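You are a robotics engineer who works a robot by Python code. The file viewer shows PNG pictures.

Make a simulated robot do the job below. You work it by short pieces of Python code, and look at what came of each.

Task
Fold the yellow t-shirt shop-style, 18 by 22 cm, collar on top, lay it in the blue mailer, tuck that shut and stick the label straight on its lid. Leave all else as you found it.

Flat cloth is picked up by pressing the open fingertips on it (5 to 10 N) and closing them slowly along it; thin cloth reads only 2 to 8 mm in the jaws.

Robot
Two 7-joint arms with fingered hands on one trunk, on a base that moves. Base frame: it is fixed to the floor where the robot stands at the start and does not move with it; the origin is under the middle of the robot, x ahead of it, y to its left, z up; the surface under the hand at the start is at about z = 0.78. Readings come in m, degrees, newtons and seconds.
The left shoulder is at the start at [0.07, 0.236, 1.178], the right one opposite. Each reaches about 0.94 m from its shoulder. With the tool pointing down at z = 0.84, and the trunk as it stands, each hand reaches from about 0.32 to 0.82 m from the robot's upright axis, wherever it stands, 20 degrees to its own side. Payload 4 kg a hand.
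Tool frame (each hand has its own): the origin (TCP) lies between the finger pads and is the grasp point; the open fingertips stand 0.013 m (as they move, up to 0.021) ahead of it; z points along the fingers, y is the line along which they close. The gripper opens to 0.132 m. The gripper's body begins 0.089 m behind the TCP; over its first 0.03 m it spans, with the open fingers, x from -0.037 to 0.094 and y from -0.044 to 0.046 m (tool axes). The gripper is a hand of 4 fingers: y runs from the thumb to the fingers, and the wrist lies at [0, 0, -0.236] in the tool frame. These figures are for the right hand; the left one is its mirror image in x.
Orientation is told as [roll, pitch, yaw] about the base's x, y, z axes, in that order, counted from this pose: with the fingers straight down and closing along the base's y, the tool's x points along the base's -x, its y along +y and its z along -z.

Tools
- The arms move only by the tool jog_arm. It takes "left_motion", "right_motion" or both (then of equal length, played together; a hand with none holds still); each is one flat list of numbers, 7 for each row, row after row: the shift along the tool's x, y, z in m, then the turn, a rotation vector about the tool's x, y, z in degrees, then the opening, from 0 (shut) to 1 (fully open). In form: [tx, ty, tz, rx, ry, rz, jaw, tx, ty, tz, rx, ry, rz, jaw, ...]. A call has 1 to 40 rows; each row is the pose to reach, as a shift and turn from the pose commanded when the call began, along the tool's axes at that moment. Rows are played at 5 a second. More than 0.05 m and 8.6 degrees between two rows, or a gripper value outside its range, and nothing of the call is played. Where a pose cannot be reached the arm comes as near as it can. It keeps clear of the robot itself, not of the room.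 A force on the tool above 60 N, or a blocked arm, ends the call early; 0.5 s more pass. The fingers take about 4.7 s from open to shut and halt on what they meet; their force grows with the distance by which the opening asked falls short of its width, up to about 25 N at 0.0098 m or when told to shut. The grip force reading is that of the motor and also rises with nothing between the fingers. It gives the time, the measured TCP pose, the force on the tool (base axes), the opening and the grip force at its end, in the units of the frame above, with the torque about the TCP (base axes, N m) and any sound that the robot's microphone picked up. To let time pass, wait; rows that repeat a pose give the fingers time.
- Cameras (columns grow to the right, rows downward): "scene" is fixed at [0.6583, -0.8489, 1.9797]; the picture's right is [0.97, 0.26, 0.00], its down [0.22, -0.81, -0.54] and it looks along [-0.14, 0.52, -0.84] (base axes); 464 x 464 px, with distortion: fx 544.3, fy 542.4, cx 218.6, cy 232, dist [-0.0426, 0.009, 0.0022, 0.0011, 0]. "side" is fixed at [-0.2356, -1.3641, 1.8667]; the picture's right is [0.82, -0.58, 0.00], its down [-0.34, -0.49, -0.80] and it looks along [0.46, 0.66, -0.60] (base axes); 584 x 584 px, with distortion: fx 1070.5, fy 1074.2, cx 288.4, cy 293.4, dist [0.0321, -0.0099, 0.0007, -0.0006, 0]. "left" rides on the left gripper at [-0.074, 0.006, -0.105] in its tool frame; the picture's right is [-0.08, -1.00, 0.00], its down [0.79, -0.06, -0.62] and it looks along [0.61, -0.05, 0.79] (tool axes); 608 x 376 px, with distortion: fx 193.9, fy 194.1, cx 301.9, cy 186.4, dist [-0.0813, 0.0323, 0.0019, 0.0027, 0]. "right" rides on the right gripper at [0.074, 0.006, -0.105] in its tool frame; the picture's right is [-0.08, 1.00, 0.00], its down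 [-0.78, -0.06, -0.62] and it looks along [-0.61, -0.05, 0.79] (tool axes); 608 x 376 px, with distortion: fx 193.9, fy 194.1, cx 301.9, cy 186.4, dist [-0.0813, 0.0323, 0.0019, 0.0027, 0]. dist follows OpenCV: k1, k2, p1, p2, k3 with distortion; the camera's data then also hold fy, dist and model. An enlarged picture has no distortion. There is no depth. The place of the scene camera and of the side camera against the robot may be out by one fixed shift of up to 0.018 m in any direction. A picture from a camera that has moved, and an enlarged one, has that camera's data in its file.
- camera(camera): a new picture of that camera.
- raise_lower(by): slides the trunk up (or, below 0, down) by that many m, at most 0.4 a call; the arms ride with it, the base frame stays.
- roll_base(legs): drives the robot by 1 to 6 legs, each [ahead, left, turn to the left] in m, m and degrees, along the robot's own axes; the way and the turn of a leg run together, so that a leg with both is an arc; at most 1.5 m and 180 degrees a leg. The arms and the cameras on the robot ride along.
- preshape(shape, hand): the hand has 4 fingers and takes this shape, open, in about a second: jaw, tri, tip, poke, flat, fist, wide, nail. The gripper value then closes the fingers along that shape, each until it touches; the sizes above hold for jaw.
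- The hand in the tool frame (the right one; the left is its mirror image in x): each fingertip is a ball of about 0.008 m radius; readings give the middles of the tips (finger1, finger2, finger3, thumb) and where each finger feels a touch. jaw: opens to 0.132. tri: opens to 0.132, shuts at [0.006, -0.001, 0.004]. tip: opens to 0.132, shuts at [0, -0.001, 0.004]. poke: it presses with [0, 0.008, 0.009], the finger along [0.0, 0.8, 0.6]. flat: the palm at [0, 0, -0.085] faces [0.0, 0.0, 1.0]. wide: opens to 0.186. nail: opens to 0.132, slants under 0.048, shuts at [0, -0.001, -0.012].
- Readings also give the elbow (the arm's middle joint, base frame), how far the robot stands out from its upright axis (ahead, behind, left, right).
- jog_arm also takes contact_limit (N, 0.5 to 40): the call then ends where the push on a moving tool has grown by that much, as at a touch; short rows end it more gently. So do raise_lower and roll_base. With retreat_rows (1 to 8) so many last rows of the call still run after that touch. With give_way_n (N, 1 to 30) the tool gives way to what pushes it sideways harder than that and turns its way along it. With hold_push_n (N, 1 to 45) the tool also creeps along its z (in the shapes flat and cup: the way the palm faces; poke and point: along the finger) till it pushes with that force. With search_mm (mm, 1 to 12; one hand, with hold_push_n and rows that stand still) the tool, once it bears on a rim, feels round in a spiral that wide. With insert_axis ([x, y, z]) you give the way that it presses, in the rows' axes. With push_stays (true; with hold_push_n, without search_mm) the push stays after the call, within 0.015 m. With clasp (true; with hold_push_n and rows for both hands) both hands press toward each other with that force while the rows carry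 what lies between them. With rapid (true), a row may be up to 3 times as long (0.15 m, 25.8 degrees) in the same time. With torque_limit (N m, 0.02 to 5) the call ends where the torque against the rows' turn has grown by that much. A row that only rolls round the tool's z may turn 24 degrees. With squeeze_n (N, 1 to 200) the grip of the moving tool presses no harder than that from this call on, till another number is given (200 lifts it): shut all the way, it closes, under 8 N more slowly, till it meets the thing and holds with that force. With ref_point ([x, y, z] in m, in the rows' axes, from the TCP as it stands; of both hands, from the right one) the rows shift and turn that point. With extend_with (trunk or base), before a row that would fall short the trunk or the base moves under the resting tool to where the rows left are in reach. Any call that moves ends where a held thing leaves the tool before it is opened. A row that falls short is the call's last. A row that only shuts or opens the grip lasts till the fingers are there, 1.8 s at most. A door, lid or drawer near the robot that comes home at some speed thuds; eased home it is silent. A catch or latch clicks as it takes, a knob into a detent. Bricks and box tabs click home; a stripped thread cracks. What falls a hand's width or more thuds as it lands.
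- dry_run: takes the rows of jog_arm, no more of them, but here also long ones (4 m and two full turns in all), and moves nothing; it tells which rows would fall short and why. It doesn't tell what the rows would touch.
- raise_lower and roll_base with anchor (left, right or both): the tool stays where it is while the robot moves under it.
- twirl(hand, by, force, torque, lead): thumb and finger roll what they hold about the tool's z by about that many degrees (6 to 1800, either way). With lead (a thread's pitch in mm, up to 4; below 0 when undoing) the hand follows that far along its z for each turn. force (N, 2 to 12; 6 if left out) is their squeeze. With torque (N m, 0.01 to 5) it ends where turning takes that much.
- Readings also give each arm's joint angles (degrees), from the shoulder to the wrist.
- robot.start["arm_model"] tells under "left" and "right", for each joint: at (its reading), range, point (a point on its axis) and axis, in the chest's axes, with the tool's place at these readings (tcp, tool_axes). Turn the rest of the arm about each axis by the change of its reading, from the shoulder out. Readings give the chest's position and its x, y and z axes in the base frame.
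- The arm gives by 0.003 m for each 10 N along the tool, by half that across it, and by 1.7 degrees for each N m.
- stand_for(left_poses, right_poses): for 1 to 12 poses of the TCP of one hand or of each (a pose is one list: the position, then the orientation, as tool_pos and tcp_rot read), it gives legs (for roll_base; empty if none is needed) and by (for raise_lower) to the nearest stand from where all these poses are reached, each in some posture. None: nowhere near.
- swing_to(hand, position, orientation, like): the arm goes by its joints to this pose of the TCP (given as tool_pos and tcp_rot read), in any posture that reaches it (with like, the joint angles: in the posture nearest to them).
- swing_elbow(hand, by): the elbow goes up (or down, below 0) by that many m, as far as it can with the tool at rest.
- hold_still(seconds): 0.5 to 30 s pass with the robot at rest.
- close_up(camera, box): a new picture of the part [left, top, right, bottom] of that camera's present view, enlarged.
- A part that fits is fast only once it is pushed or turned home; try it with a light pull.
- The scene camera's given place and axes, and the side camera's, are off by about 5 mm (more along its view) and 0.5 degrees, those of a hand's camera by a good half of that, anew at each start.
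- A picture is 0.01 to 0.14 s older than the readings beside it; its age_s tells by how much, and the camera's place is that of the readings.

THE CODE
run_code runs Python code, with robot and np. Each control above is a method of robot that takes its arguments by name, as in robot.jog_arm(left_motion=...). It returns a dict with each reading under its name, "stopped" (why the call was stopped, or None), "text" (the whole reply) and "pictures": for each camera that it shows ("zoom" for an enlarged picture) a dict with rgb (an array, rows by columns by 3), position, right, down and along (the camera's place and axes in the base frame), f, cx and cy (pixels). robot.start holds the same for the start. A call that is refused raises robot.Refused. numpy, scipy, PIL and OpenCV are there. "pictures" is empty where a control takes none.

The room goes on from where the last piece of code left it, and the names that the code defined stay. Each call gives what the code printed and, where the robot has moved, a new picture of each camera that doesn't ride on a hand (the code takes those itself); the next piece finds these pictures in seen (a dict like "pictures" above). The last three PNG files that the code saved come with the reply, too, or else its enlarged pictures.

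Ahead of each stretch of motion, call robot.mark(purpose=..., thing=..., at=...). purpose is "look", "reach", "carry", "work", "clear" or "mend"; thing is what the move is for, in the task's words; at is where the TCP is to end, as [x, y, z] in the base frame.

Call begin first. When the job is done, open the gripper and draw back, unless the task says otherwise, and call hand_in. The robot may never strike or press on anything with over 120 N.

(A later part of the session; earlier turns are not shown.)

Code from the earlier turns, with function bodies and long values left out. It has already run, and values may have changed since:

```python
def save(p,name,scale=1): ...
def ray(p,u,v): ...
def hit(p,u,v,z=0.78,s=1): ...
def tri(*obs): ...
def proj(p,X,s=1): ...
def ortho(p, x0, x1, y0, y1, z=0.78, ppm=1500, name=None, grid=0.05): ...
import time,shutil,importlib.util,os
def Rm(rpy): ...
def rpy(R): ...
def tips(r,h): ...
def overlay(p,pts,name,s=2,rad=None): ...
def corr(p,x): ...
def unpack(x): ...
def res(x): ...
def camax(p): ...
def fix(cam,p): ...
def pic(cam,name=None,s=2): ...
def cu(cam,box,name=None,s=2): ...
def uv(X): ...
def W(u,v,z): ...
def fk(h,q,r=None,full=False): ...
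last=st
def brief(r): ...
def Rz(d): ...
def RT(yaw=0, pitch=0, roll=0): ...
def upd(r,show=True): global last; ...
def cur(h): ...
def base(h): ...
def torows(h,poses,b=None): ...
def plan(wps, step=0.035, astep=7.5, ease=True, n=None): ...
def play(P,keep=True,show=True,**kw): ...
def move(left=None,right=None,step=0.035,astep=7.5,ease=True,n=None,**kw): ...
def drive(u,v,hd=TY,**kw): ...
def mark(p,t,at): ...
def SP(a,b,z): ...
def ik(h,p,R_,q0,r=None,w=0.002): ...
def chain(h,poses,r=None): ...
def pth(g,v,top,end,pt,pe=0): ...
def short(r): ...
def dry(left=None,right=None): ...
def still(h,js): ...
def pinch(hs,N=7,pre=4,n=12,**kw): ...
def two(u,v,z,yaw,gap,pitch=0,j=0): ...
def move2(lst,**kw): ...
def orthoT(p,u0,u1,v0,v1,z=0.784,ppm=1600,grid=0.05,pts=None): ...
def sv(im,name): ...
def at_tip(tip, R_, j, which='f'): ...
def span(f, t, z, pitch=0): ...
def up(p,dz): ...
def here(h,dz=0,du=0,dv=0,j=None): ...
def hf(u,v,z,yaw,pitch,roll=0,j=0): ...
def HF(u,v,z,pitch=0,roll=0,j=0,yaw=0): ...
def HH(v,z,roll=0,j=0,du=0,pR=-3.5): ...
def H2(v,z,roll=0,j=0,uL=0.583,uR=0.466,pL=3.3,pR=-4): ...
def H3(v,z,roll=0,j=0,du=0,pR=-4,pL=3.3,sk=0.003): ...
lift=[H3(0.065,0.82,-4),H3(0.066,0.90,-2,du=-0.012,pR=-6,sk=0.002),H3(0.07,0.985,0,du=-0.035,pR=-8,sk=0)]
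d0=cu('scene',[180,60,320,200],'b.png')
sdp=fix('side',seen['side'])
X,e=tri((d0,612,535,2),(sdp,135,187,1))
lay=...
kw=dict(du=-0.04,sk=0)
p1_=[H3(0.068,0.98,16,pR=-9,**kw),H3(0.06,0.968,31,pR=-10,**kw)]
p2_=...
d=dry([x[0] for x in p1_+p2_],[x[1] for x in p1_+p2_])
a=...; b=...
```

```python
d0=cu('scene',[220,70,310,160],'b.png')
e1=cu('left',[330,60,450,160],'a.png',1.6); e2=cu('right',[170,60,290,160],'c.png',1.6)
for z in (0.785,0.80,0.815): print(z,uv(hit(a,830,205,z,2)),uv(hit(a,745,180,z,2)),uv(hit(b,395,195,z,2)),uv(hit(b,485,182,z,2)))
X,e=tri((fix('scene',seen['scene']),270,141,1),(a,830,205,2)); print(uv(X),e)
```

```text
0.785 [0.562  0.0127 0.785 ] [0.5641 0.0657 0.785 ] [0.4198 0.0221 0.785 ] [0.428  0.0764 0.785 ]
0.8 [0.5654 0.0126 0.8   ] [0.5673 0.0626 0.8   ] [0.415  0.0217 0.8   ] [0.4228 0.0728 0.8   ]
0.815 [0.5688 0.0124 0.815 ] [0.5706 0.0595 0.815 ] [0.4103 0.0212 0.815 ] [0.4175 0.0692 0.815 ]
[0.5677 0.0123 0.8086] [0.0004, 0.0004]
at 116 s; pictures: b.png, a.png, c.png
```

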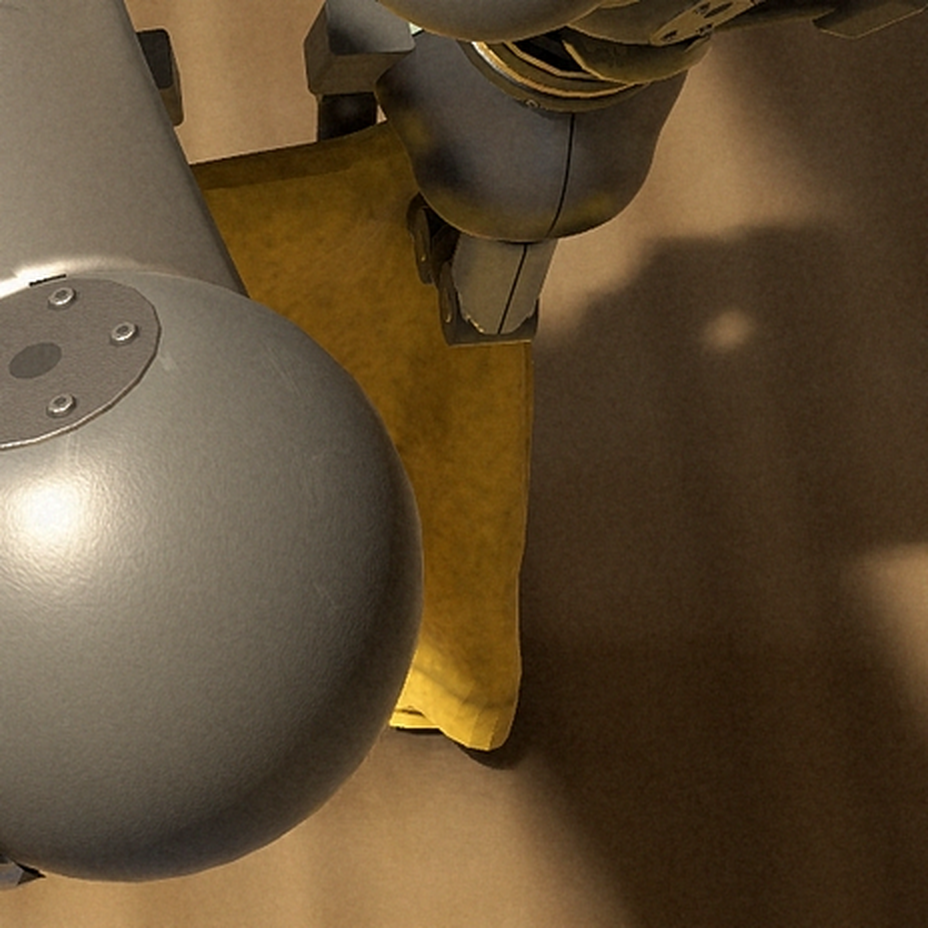

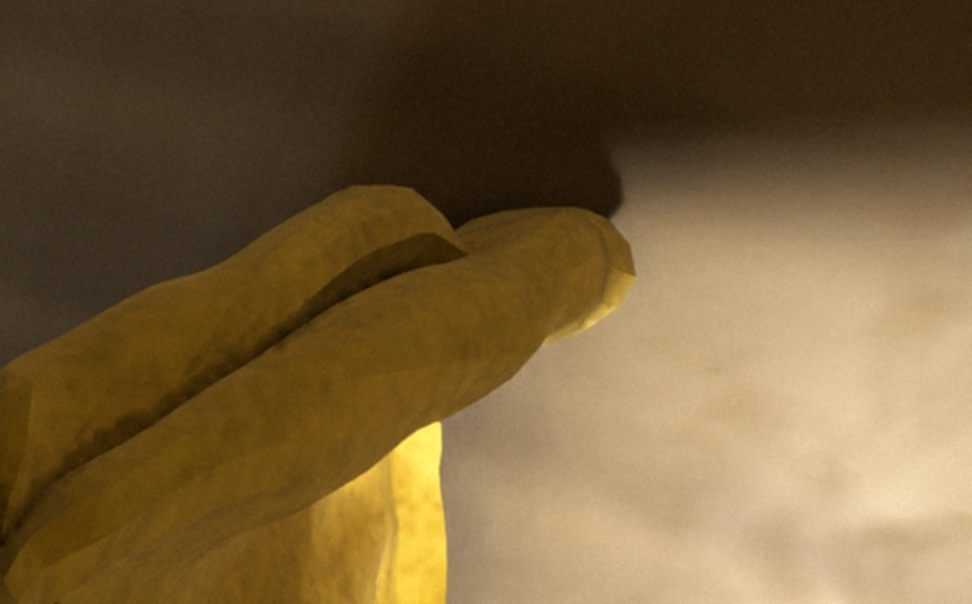

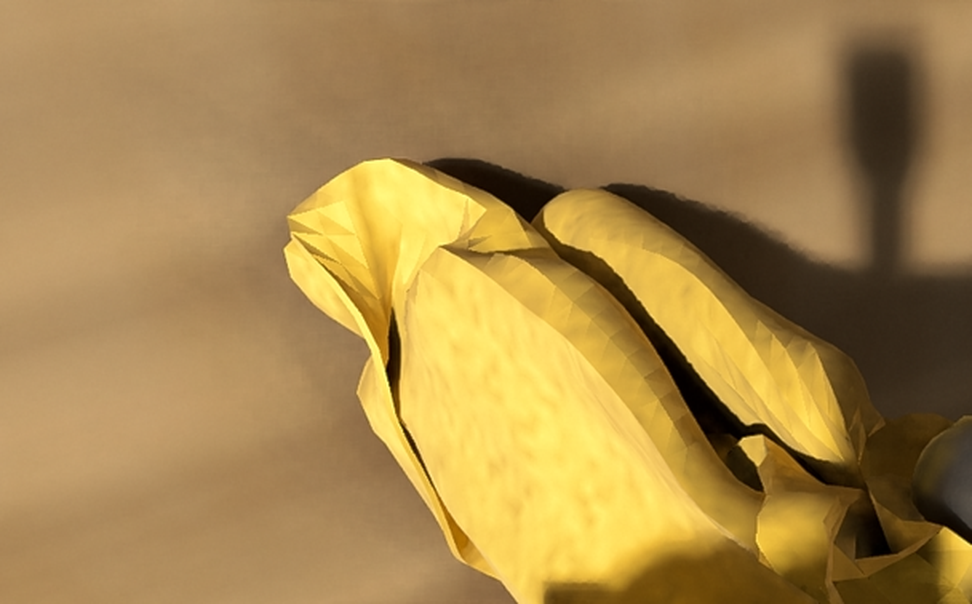

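```python
p2_=[H3(0.01,0.949,31,pR=-10,**kw),H3(-0.04,0.922,29,pR=-10,**kw),H3(-0.085,0.872,25,pR=-10,**kw),H3(-0.115,0.822,20,pR=-10,**kw)]
d=dry([x[0] for x in p2_],[x[1] for x in p2_])
if 'every row' in d['text']:
    r=move2(p2_,step=0.022,astep=5)
    a=pic('left','a.png'); b=pic('right','c.png')
```

```text
every row is in reach
t 119.3 stopped: None
  left uvz [ 0.5427 -0.1154  0.818 ] rpyT [20.6  3.3  1.4] F [-1.9  0.5  0.1] w 0.0095 g 13.7 elb [ 0.38 -0.02  1.24] q [ 106  -23 -138   62  -70   39 -102]
  right uvz [ 0.4263 -0.116   0.8194] rpyT [20.5 -9.3 -3.3] F [1.3 0.8 0.9] w 0.0092 g 13.8 elb [ 0.39 -0.48  1.23] q [ 102   28 -117  126  -47  -15   93]
at 120 s; pictures: scene, side, a.png, c.png
```

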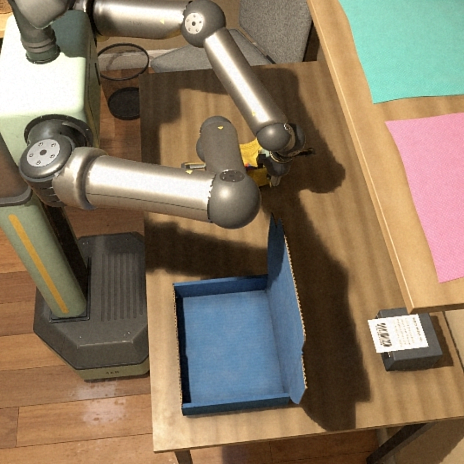

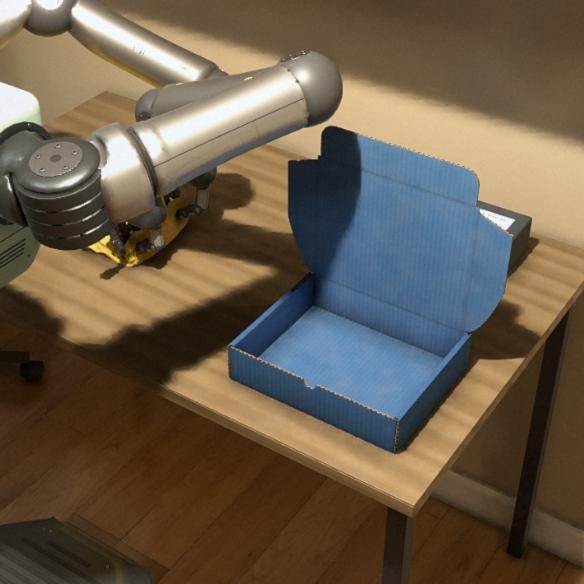

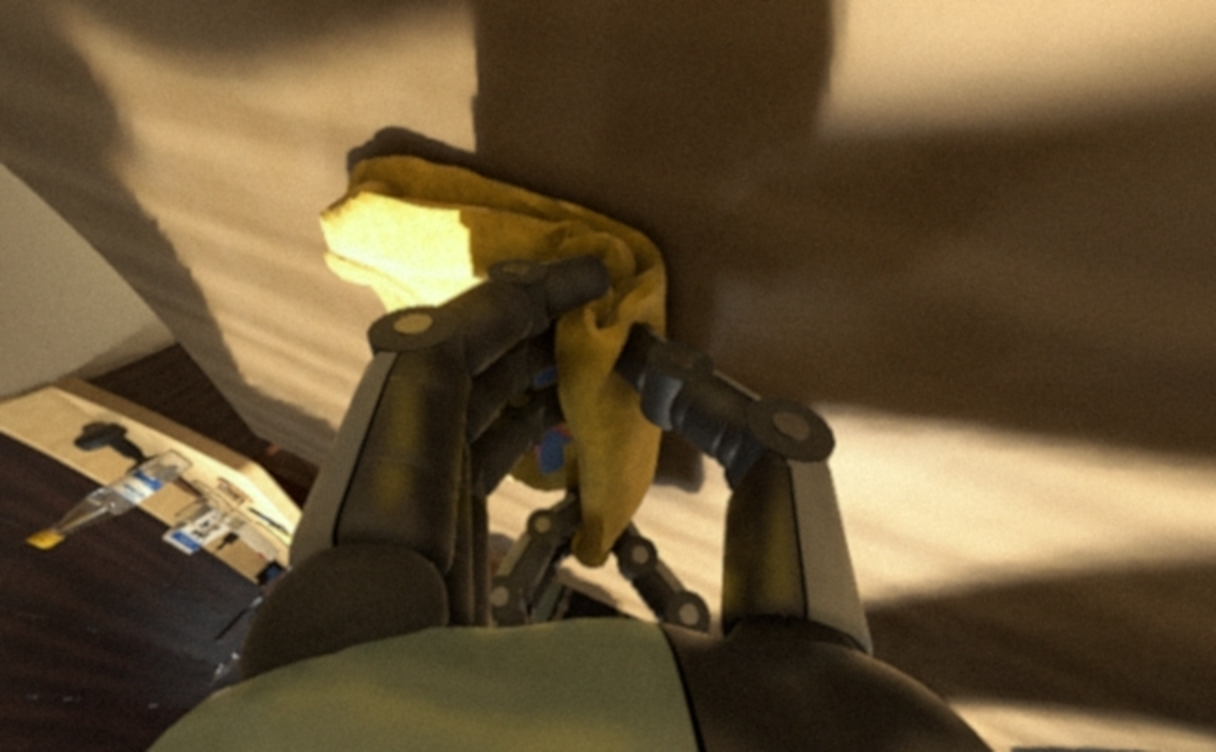

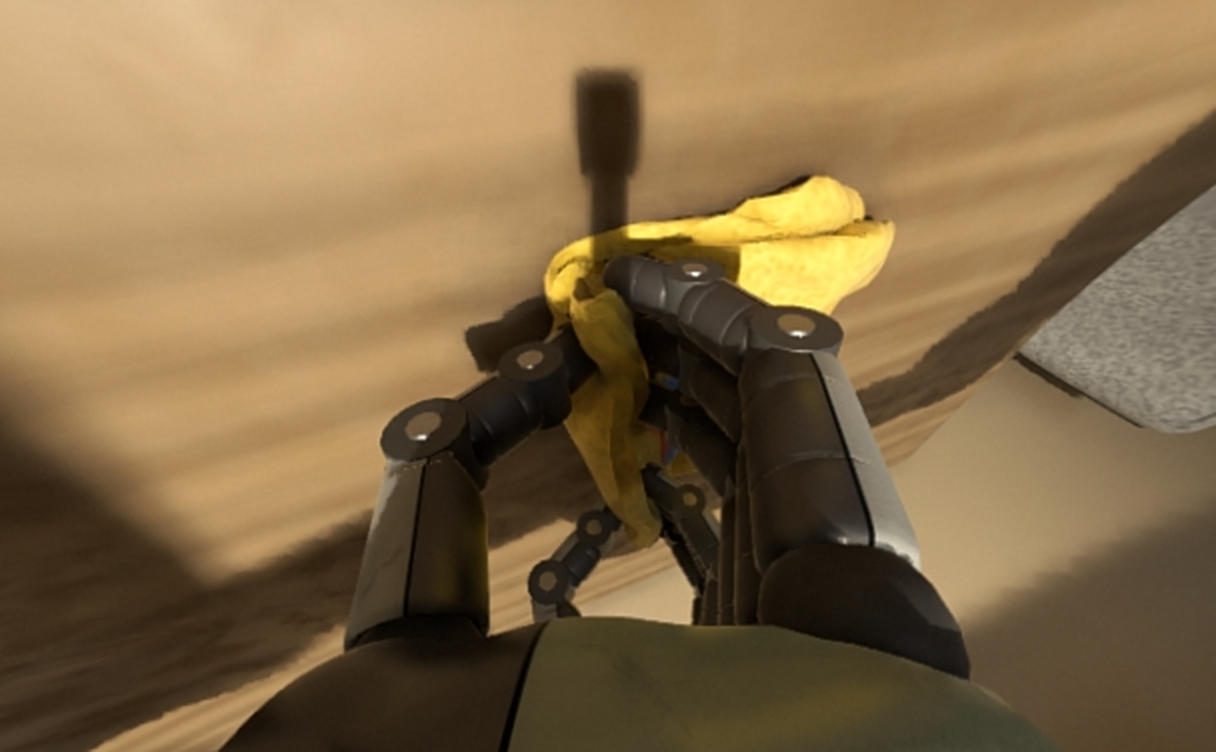

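```python
rel=[H3(v,z,rl,j,pR=-10,**kw) for v,z,rl,j in [(-0.120,0.823,19,.12),(-0.127,0.824,17,.18),(-0.137,0.825,14,.24),(-0.150,0.826,11,.30),(-0.165,0.826,7,.35),(-0.182,0.825,3,.38),(-0.198,0.824,-2,.38),(-0.208,0.824,-6,.38),(-0.210,0.84,-7,.38),(-0.208,0.865,-7,.38),(-0.2,0.89,-7,.38)]]
d=dry([x[0] for x in rel],[x[1] for x in rel])
if 'every row' in d['text']:
    mark('clear','yellow t-shirt',rel[-1][1][0])
    r=play({'left':[x[0] for x in rel],'right':[x[1] for x in rel]})
    time.sleep(0.5)
    a=pic('left','a.png'); b=pic('right','c.png')
    sv(np.vstack([orthoT(a,0.36,0.62,-0.24,0.12,z=0.795),orthoT(b,0.36,0.62,-0.24,0.12,z=0.795)]),'b.png')
```

```text
every row is in reach
t 124.4 stopped: None
  left uvz [ 0.5422 -0.1985  0.8853] rpyT [-6.4  3.3 -0.2] F [-0.6 -0.3  0. ] w 0.0494 g 0.0 elb [0.4  0.08 1.27] q [ 108   -4 -115   75  -63   28  -98]
  right uvz [ 0.4268 -0.1986  0.8869] rpyT [-6.7 -9.7  1.3] F [ 0.2 -0.4  0.7] w 0.0483 g 0.1 elb [ 0.38 -0.42  1.32] q [ 117   17 -115  126  -71    4  104]
at 124 s; pictures: scene, side, a.png, c.png, b.png
```

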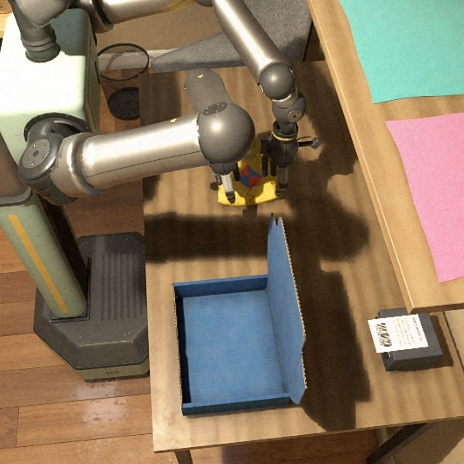

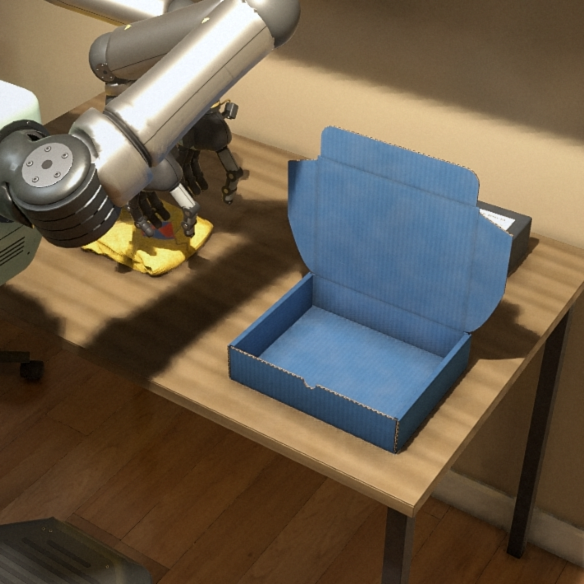

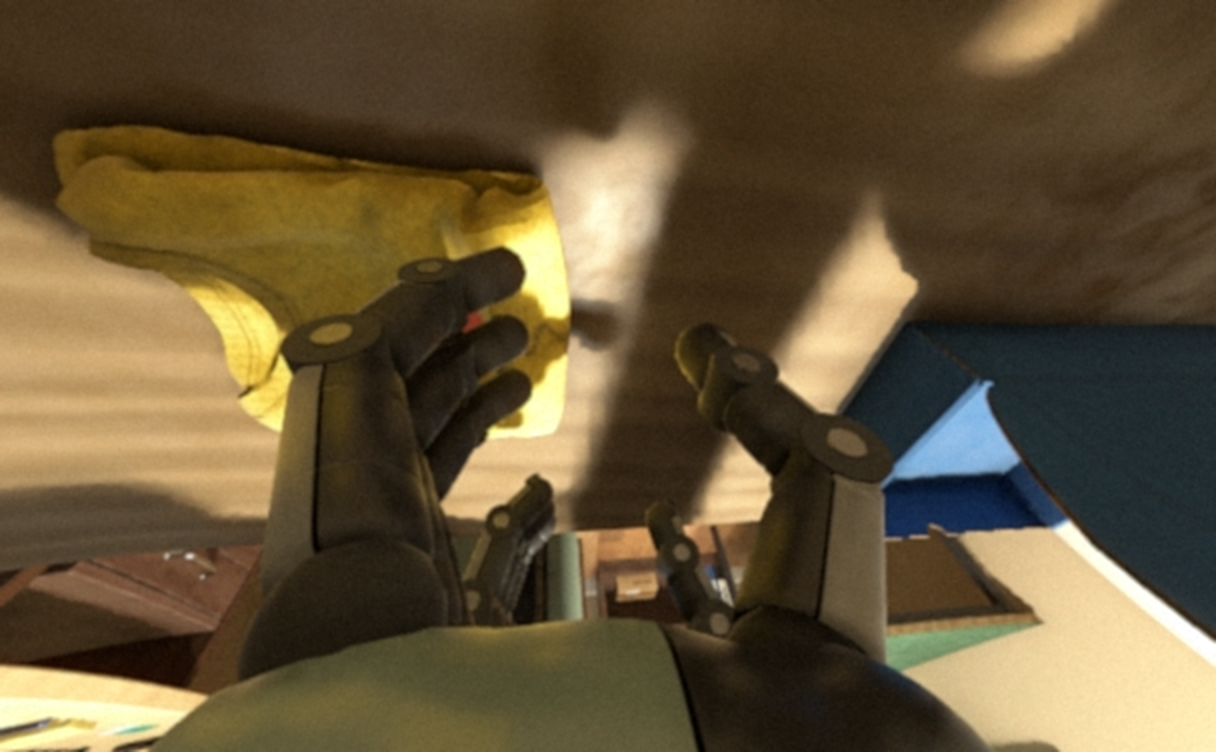

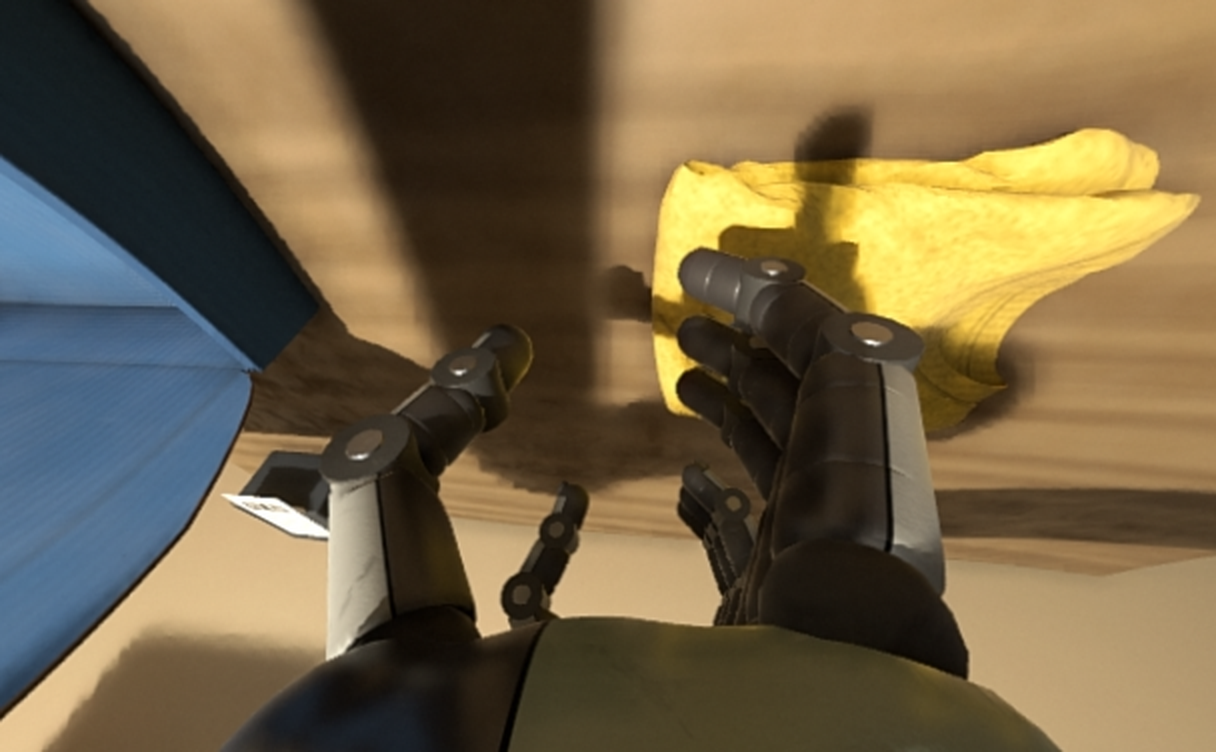

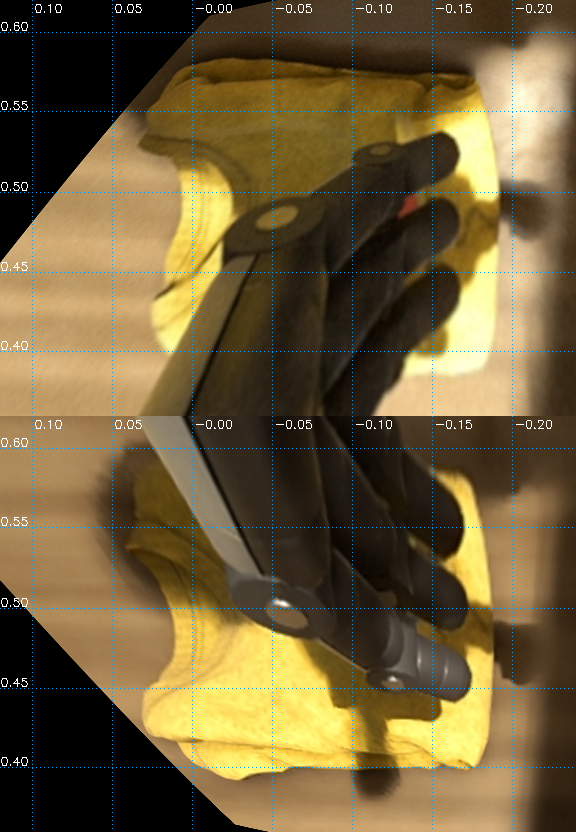

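```python
e1=cu('left',[15,50,305,230],'a.png',2); e2=cu('right',[315,50,608,230],'b.png',2); e3=cu('side',[70,170,230,290],'c.png',1.6)
```

```text
at 124 s; pictures: a.png, b.png, c.png
```

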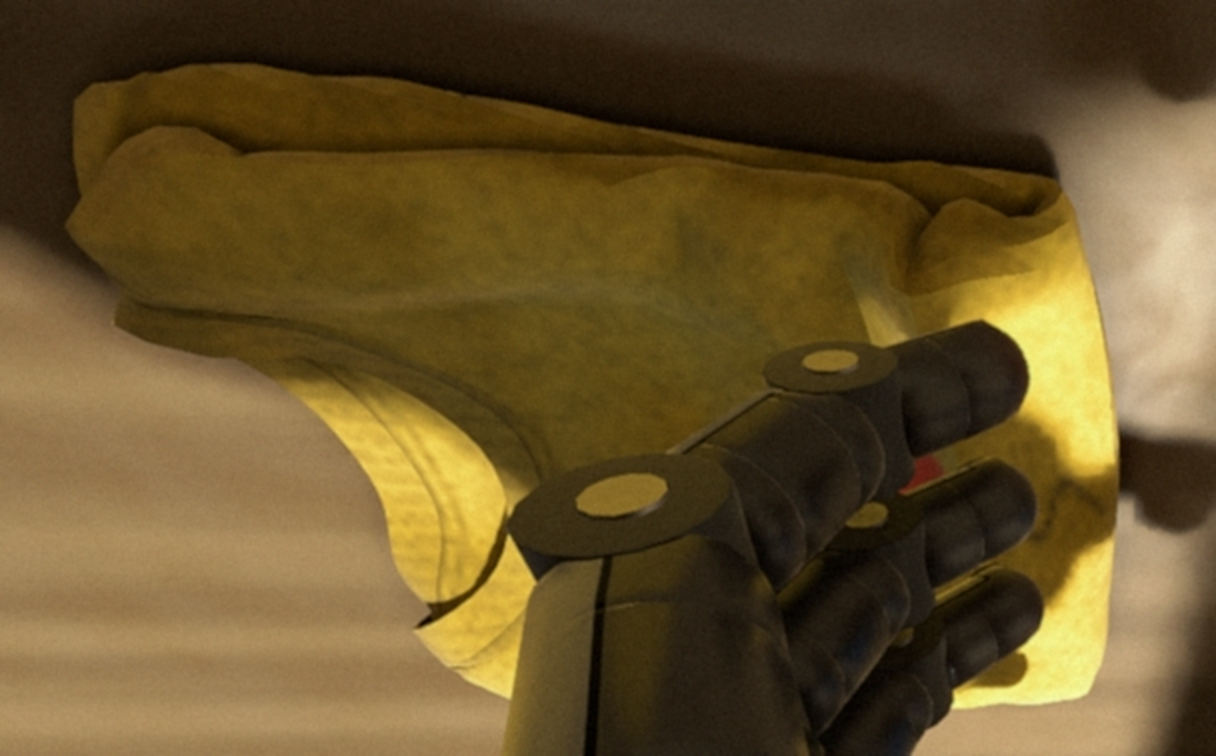

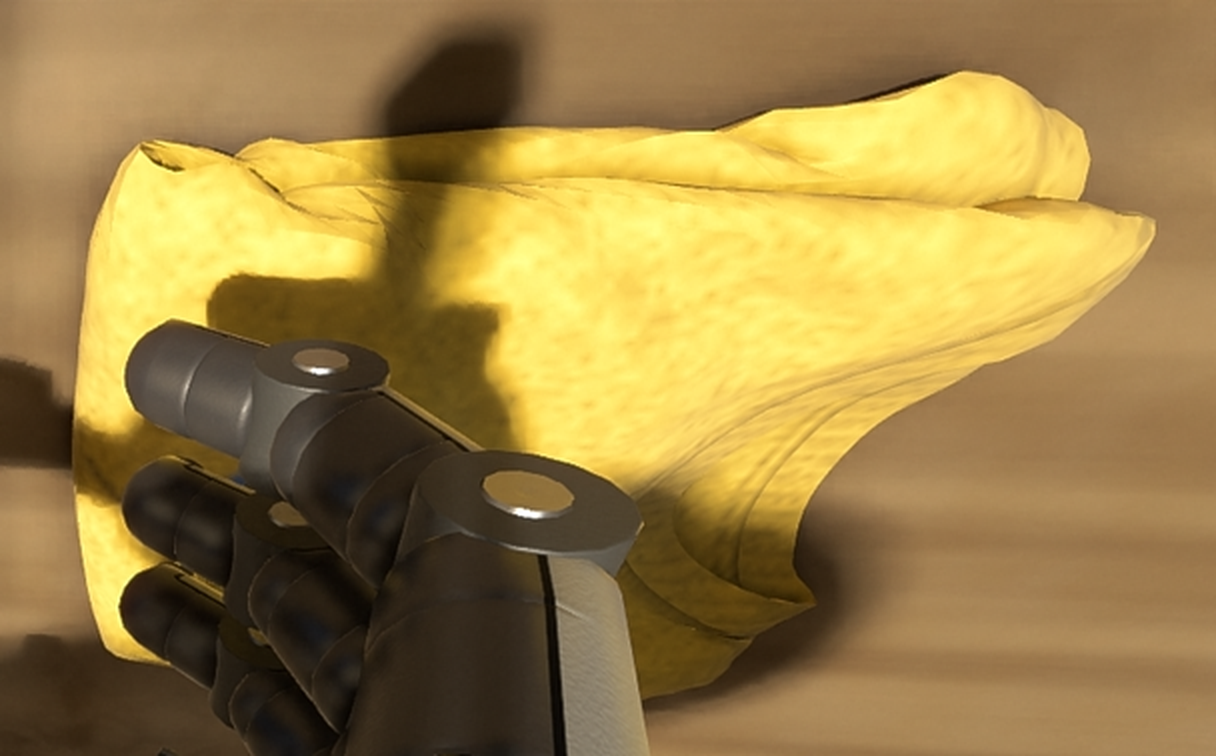

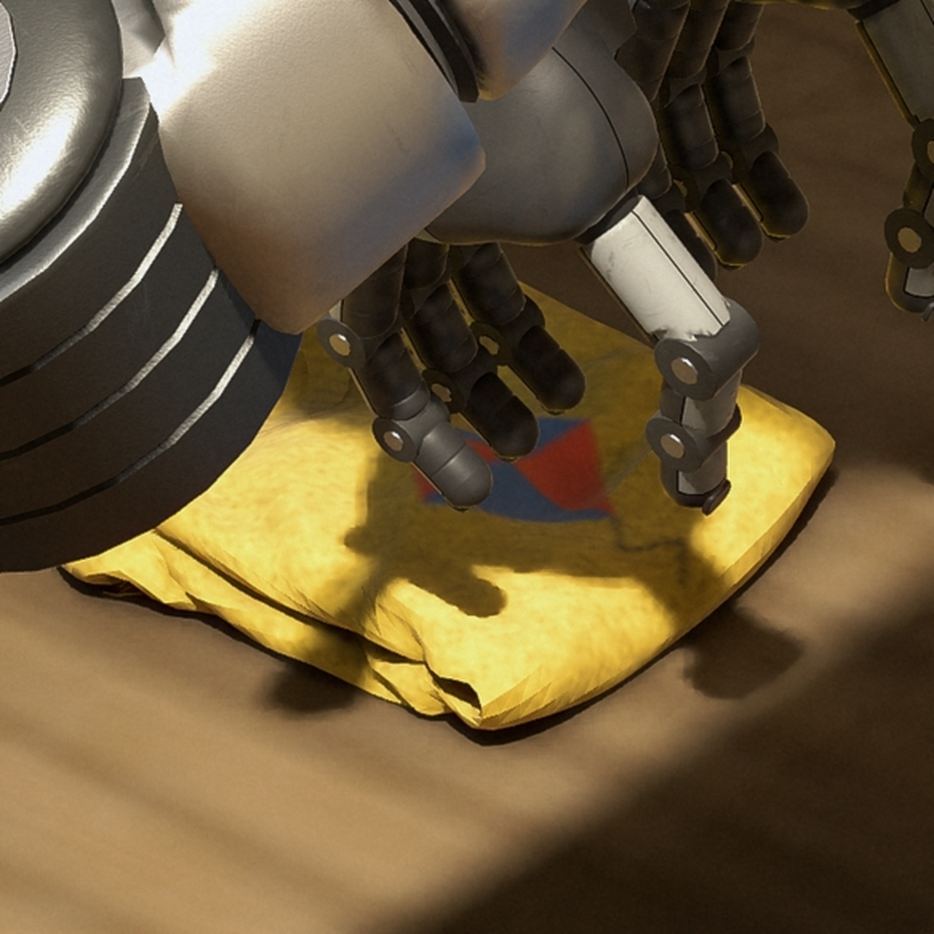

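```python
for n,o in dict(neckF=((e1,115,323,2),(e2,816,602,2)),neckN=((e1,414,629,2),(e2,1155,222,2)),neckN2=((e1,414,629,2),(e2,1040,345,2)),foldN=((e3,481,705,1.6),(e2,140,146,2)),foldN2=((e1,1093,695,2),(e2,140,146,2)),foldF=((e3,833,445,1.6),(e1,1062,190,2)),foldF2=((e2,110,655,2),(e1,1075,215,2))).items():
    X,e=tri(*o); print(n,uv(X),e)
```

```text
neckF [0.5312 0.0321 0.7998] [0.0022, 0.0022]
neckN [0.4241 0.0331 0.7883] [0.0009, 0.0009]
neckN2 [0.4417 0.0143 0.8063] [0.0011, 0.0011]
foldN [ 0.3982 -0.1761  0.8034] [0.0008, 0.0008]
foldN2 [ 0.398  -0.1805  0.8025] [0.0049, 0.0049]
foldF [ 0.57   -0.1764  0.8001] [0.0015, 0.0015]
foldF2 [ 0.5674 -0.1765  0.8064] [0.0041, 0.0041]
at 124 s; pictures: none, as the robot has not moved
```

```python
mark('reach','yellow t-shirt',W(0.485,-0.163,0.805))
LL=[HF(0.54,-0.10,0.93,2,-4,.38),HF(0.50,0.06,0.97,0,0,.38),HF(0.42,0.21,1.0,0,0,.38)]
RR=[HF(0.435,-0.195,0.885,-8,-4,.38),HF(0.47,-0.175,0.865,-3,2,.38),HF(0.485,-0.164,0.838,0,5,.38)]
d=dry(LL,RR)
if 'every row' in d['text']:
    r=move(LL,RR,step=0.042)
    b=pic('right','c.png'); d0=cu('scene',[190,110,310,230],'a.png')
    sv(np.vstack([orthoT(d0,0.36,0.62,-0.24,0.12,z=0.80),orthoT(b,0.36,0.62,-0.24,0.12,z=0.80,pts=tips(last,'right'))]),'b.png')
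```

```text
every row is in reach
t 128.2 stopped: None
  left uvz [0.4192 0.2095 0.9984] rpyT [0.3 0.1 0.1] F [-0.1  0.  -0.1] w 0.0494 g 0.1 elb [0.21 0.41 1.33] q [ 144   58 -130  126  -81   26 -119]
  right uvz [ 0.4842 -0.1634  0.8346] rpyT [ 5.2  0.4 -0. ] F [-0.2  0.2 -0.1] w 0.0483 g 0.1 elb [ 0.39 -0.44  1.26] q [ 106   21 -117  107  -60   10   85]
at 128 s; pictures: scene, side, c.png, a.png, b.png
```

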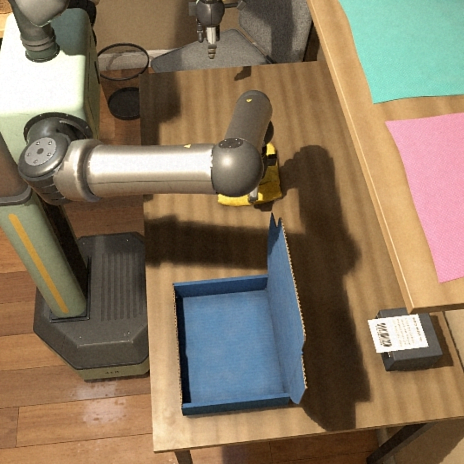

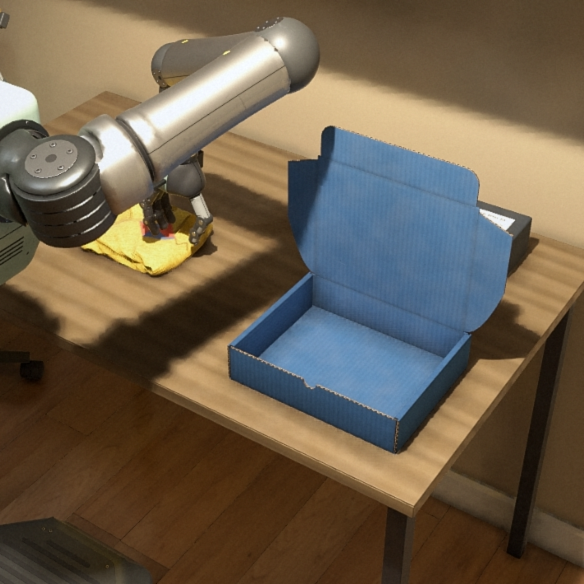

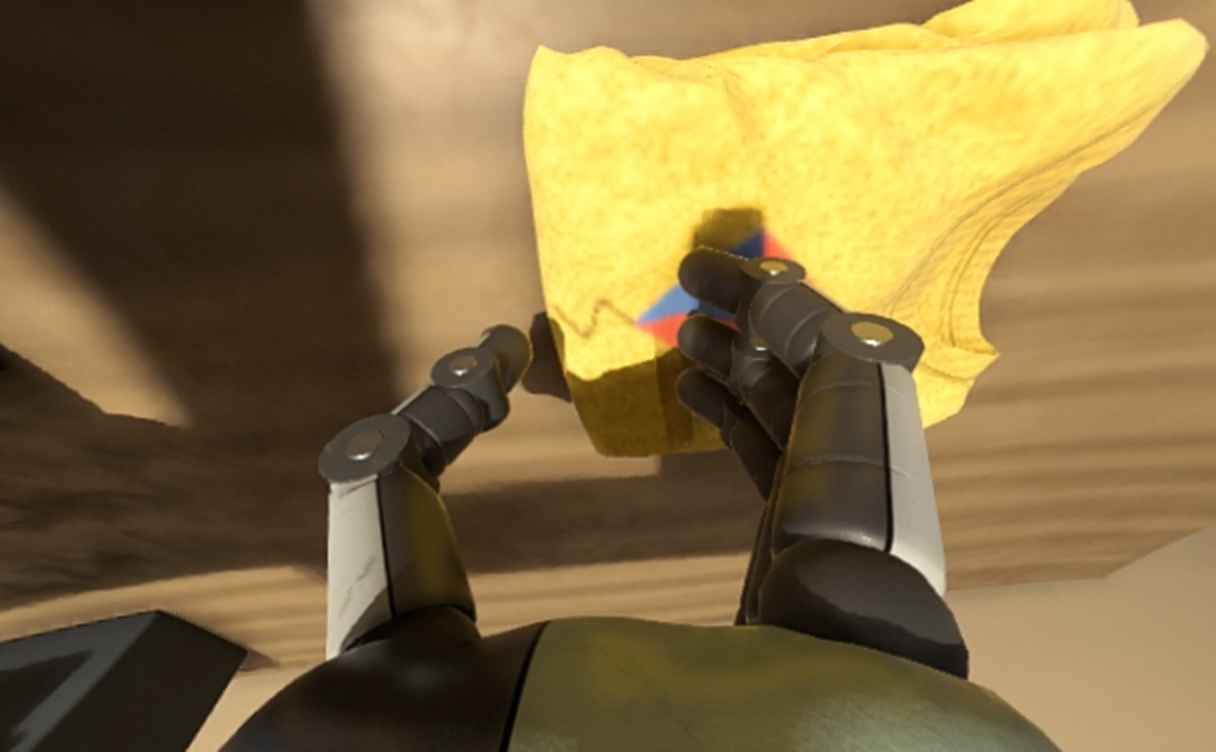

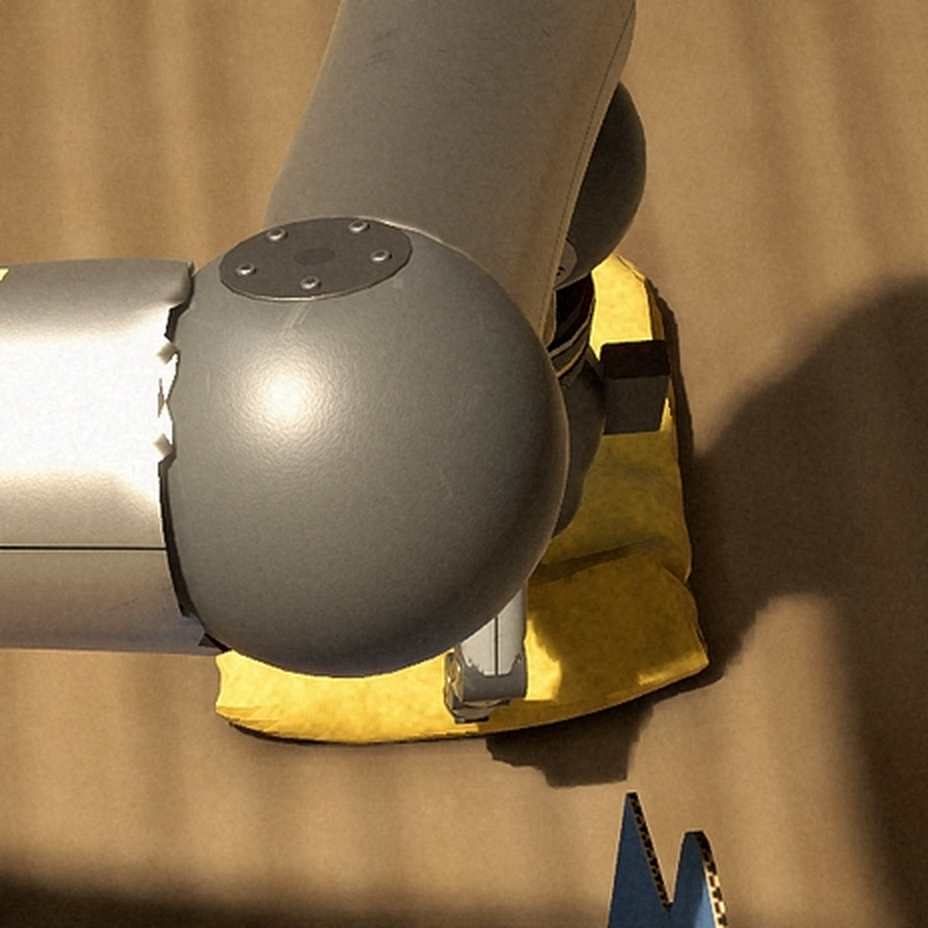

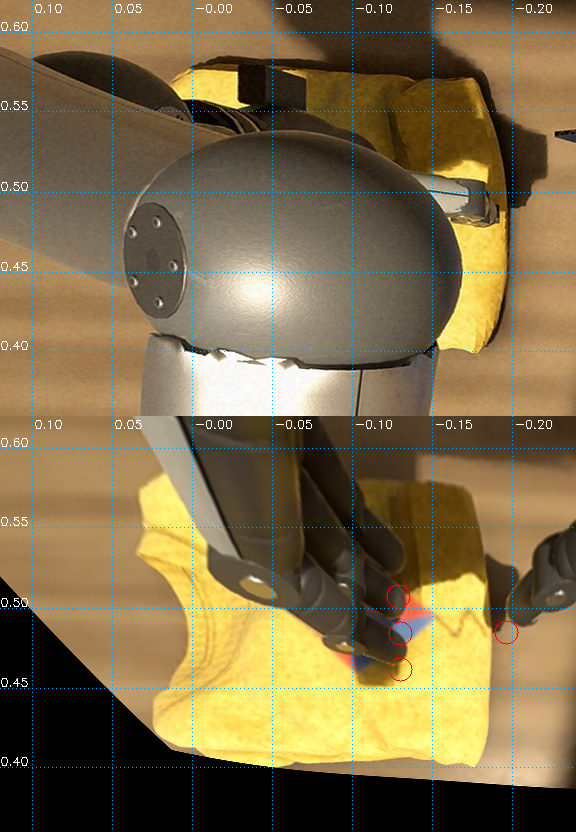

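```python
r=move(right=[HF(0.488,-0.1655,0.806,0,5,.38)],step=0.014,ease=False)
r=pinch(['right'],N=6,pre=4,n=9,squeeze_n=16)
print(r['right_fingertips'])
b=pic('right','c.png'); e3=cu('side',[70,170,230,290],'b.png',1.6)
```

```text
t 129.3 stopped: None
  left uvz [0.4189 0.2098 0.9984] rpyT [0.3 0.1 0.2] F [-0.4 -0.1 -0.1] w 0.0494 g 0.1 elb [0.21 0.41 1.33] q [ 144   58 -130  126  -81   25 -119]
  right uvz [ 0.4869 -0.1643  0.8036] rpyT [ 5.2  0.4 -0. ] F [-0.8  0.3  2.2] w 0.0486 g 0.2 elb [ 0.4  -0.43  1.24] q [ 104   20 -120  104  -58    7   84]
t 133.3 stopped: None
  left uvz [0.4189 0.2099 0.9984] rpyT [0.3 0.1 0.2] F [-0.3 -0.2 -0.1] w 0.0494 g 0.1 elb [0.21 0.41 1.33] q [ 144   58 -130  126  -81   25 -119]
  right uvz [ 0.4875 -0.1631  0.8011] rpyT [ 5.4  0.4 -0.1] F [-0.   1.9  6.4] w 0.01 g 15.9 elb [ 0.4  -0.43  1.24] q [ 103   20 -120  104  -57    7   83]
[[0.0228, 0.0102, 0.0031], [0.0006, 0.0134, 0.005], [-0.0235, 0.0069, 0.0023], [-0.0003, -0.006, 0.0]]
at 133 s; pictures: scene, side, c.png, b.png
```

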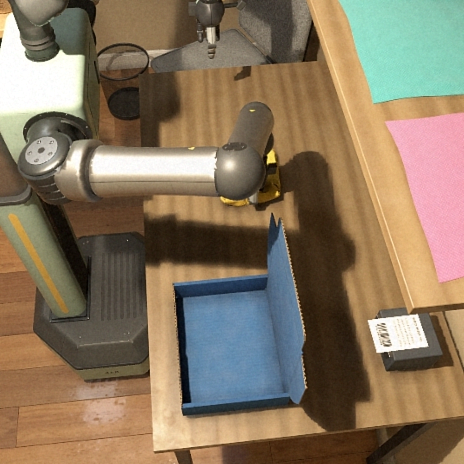

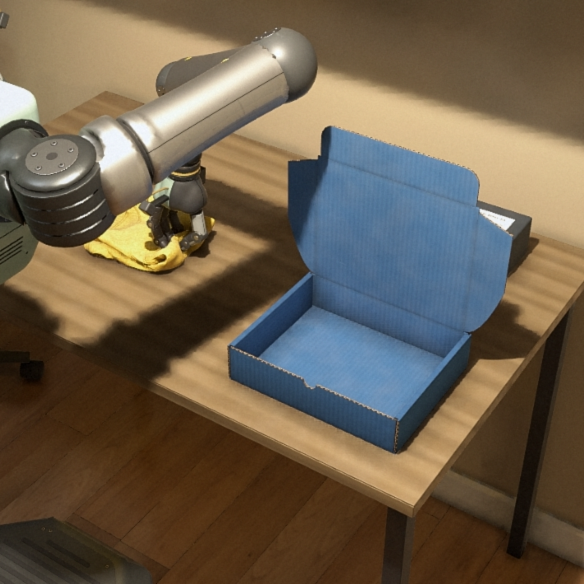

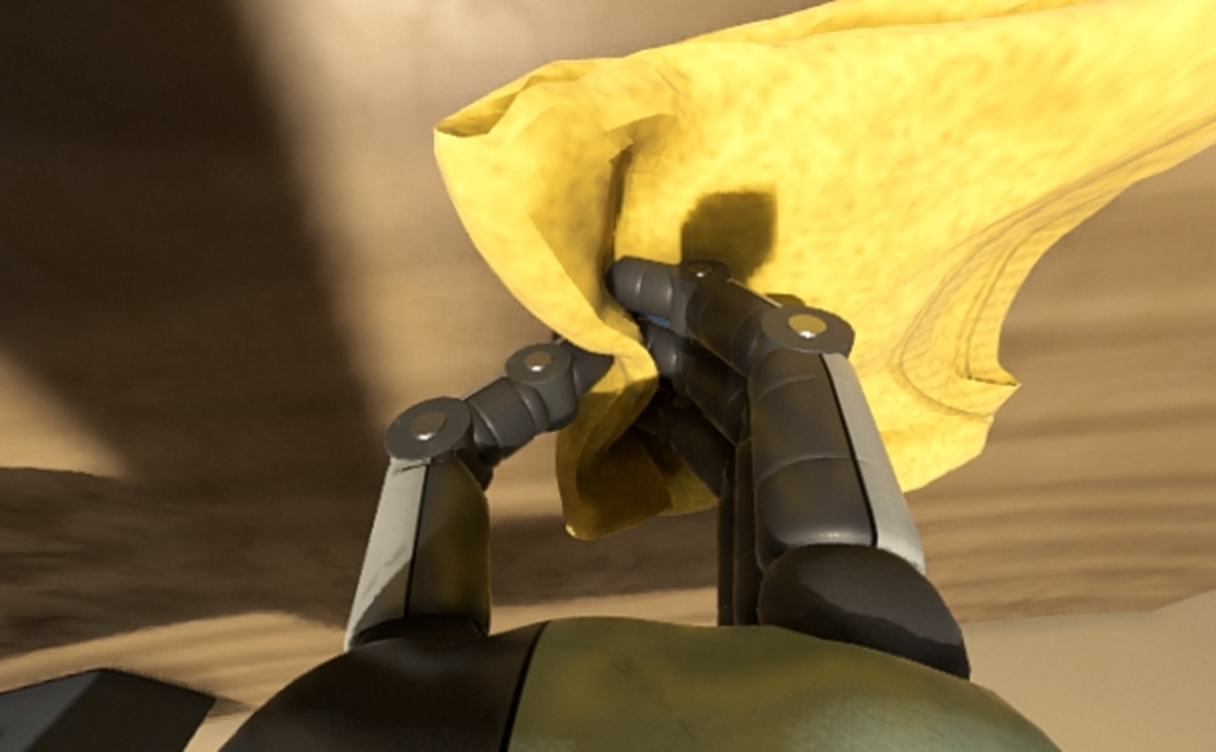

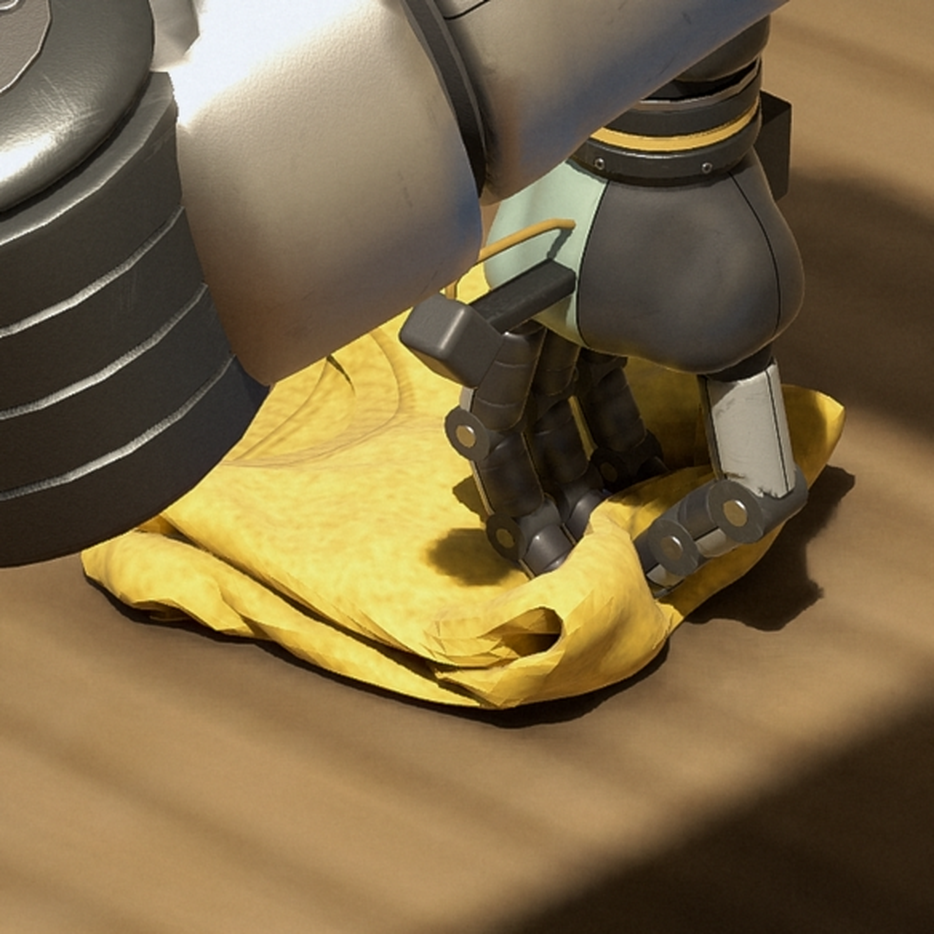

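```python
mark('carry','yellow t-shirt',W(0.381,-0.645,0.83))
RR=[HF(0.4875,-0.161,0.825,0,5),HF(0.487,-0.125,0.92,0,3),HF(0.482,-0.07,1.045,0,0)]
d=dry(None,RR)
if 'every row' in d['text']:
    r=move(right=RR,step=0.028)
    print(r['right_fingertips'])
    b=pic('right','c.png'); a=pic('left','a.png'); d0=cu('scene',[180,50,330,200],'b.png')
```

```text
every row is in reach
t 136.4 stopped: None
  left uvz [0.4193 0.2095 0.9984] rpyT [0.3 0.1 0.2] F [-0.3 -0.2  0.1] w 0.0494 g 0.0 elb [0.21 0.41 1.33] q [ 144   57 -130  126  -81   26 -119]
  right uvz [ 0.4809 -0.0702  1.0413] rpyT [ 0.1 -0.1  0.1] F [-0.1  0.  -0.6] w 0.0 g 16.6 elb [ 0.34 -0.34  1.4 ] q [ 131    4 -111   94  -69   39   91]
[[0.0234, 0.0047, 0.0039], [-0.0004, 0.0139, 0.0069], [-0.0226, 0.0027, 0.0032], [0.0004, -0.0052, 0.0019]]
at 138 s; pictures: scene, side, c.png, a.png, b.png
```

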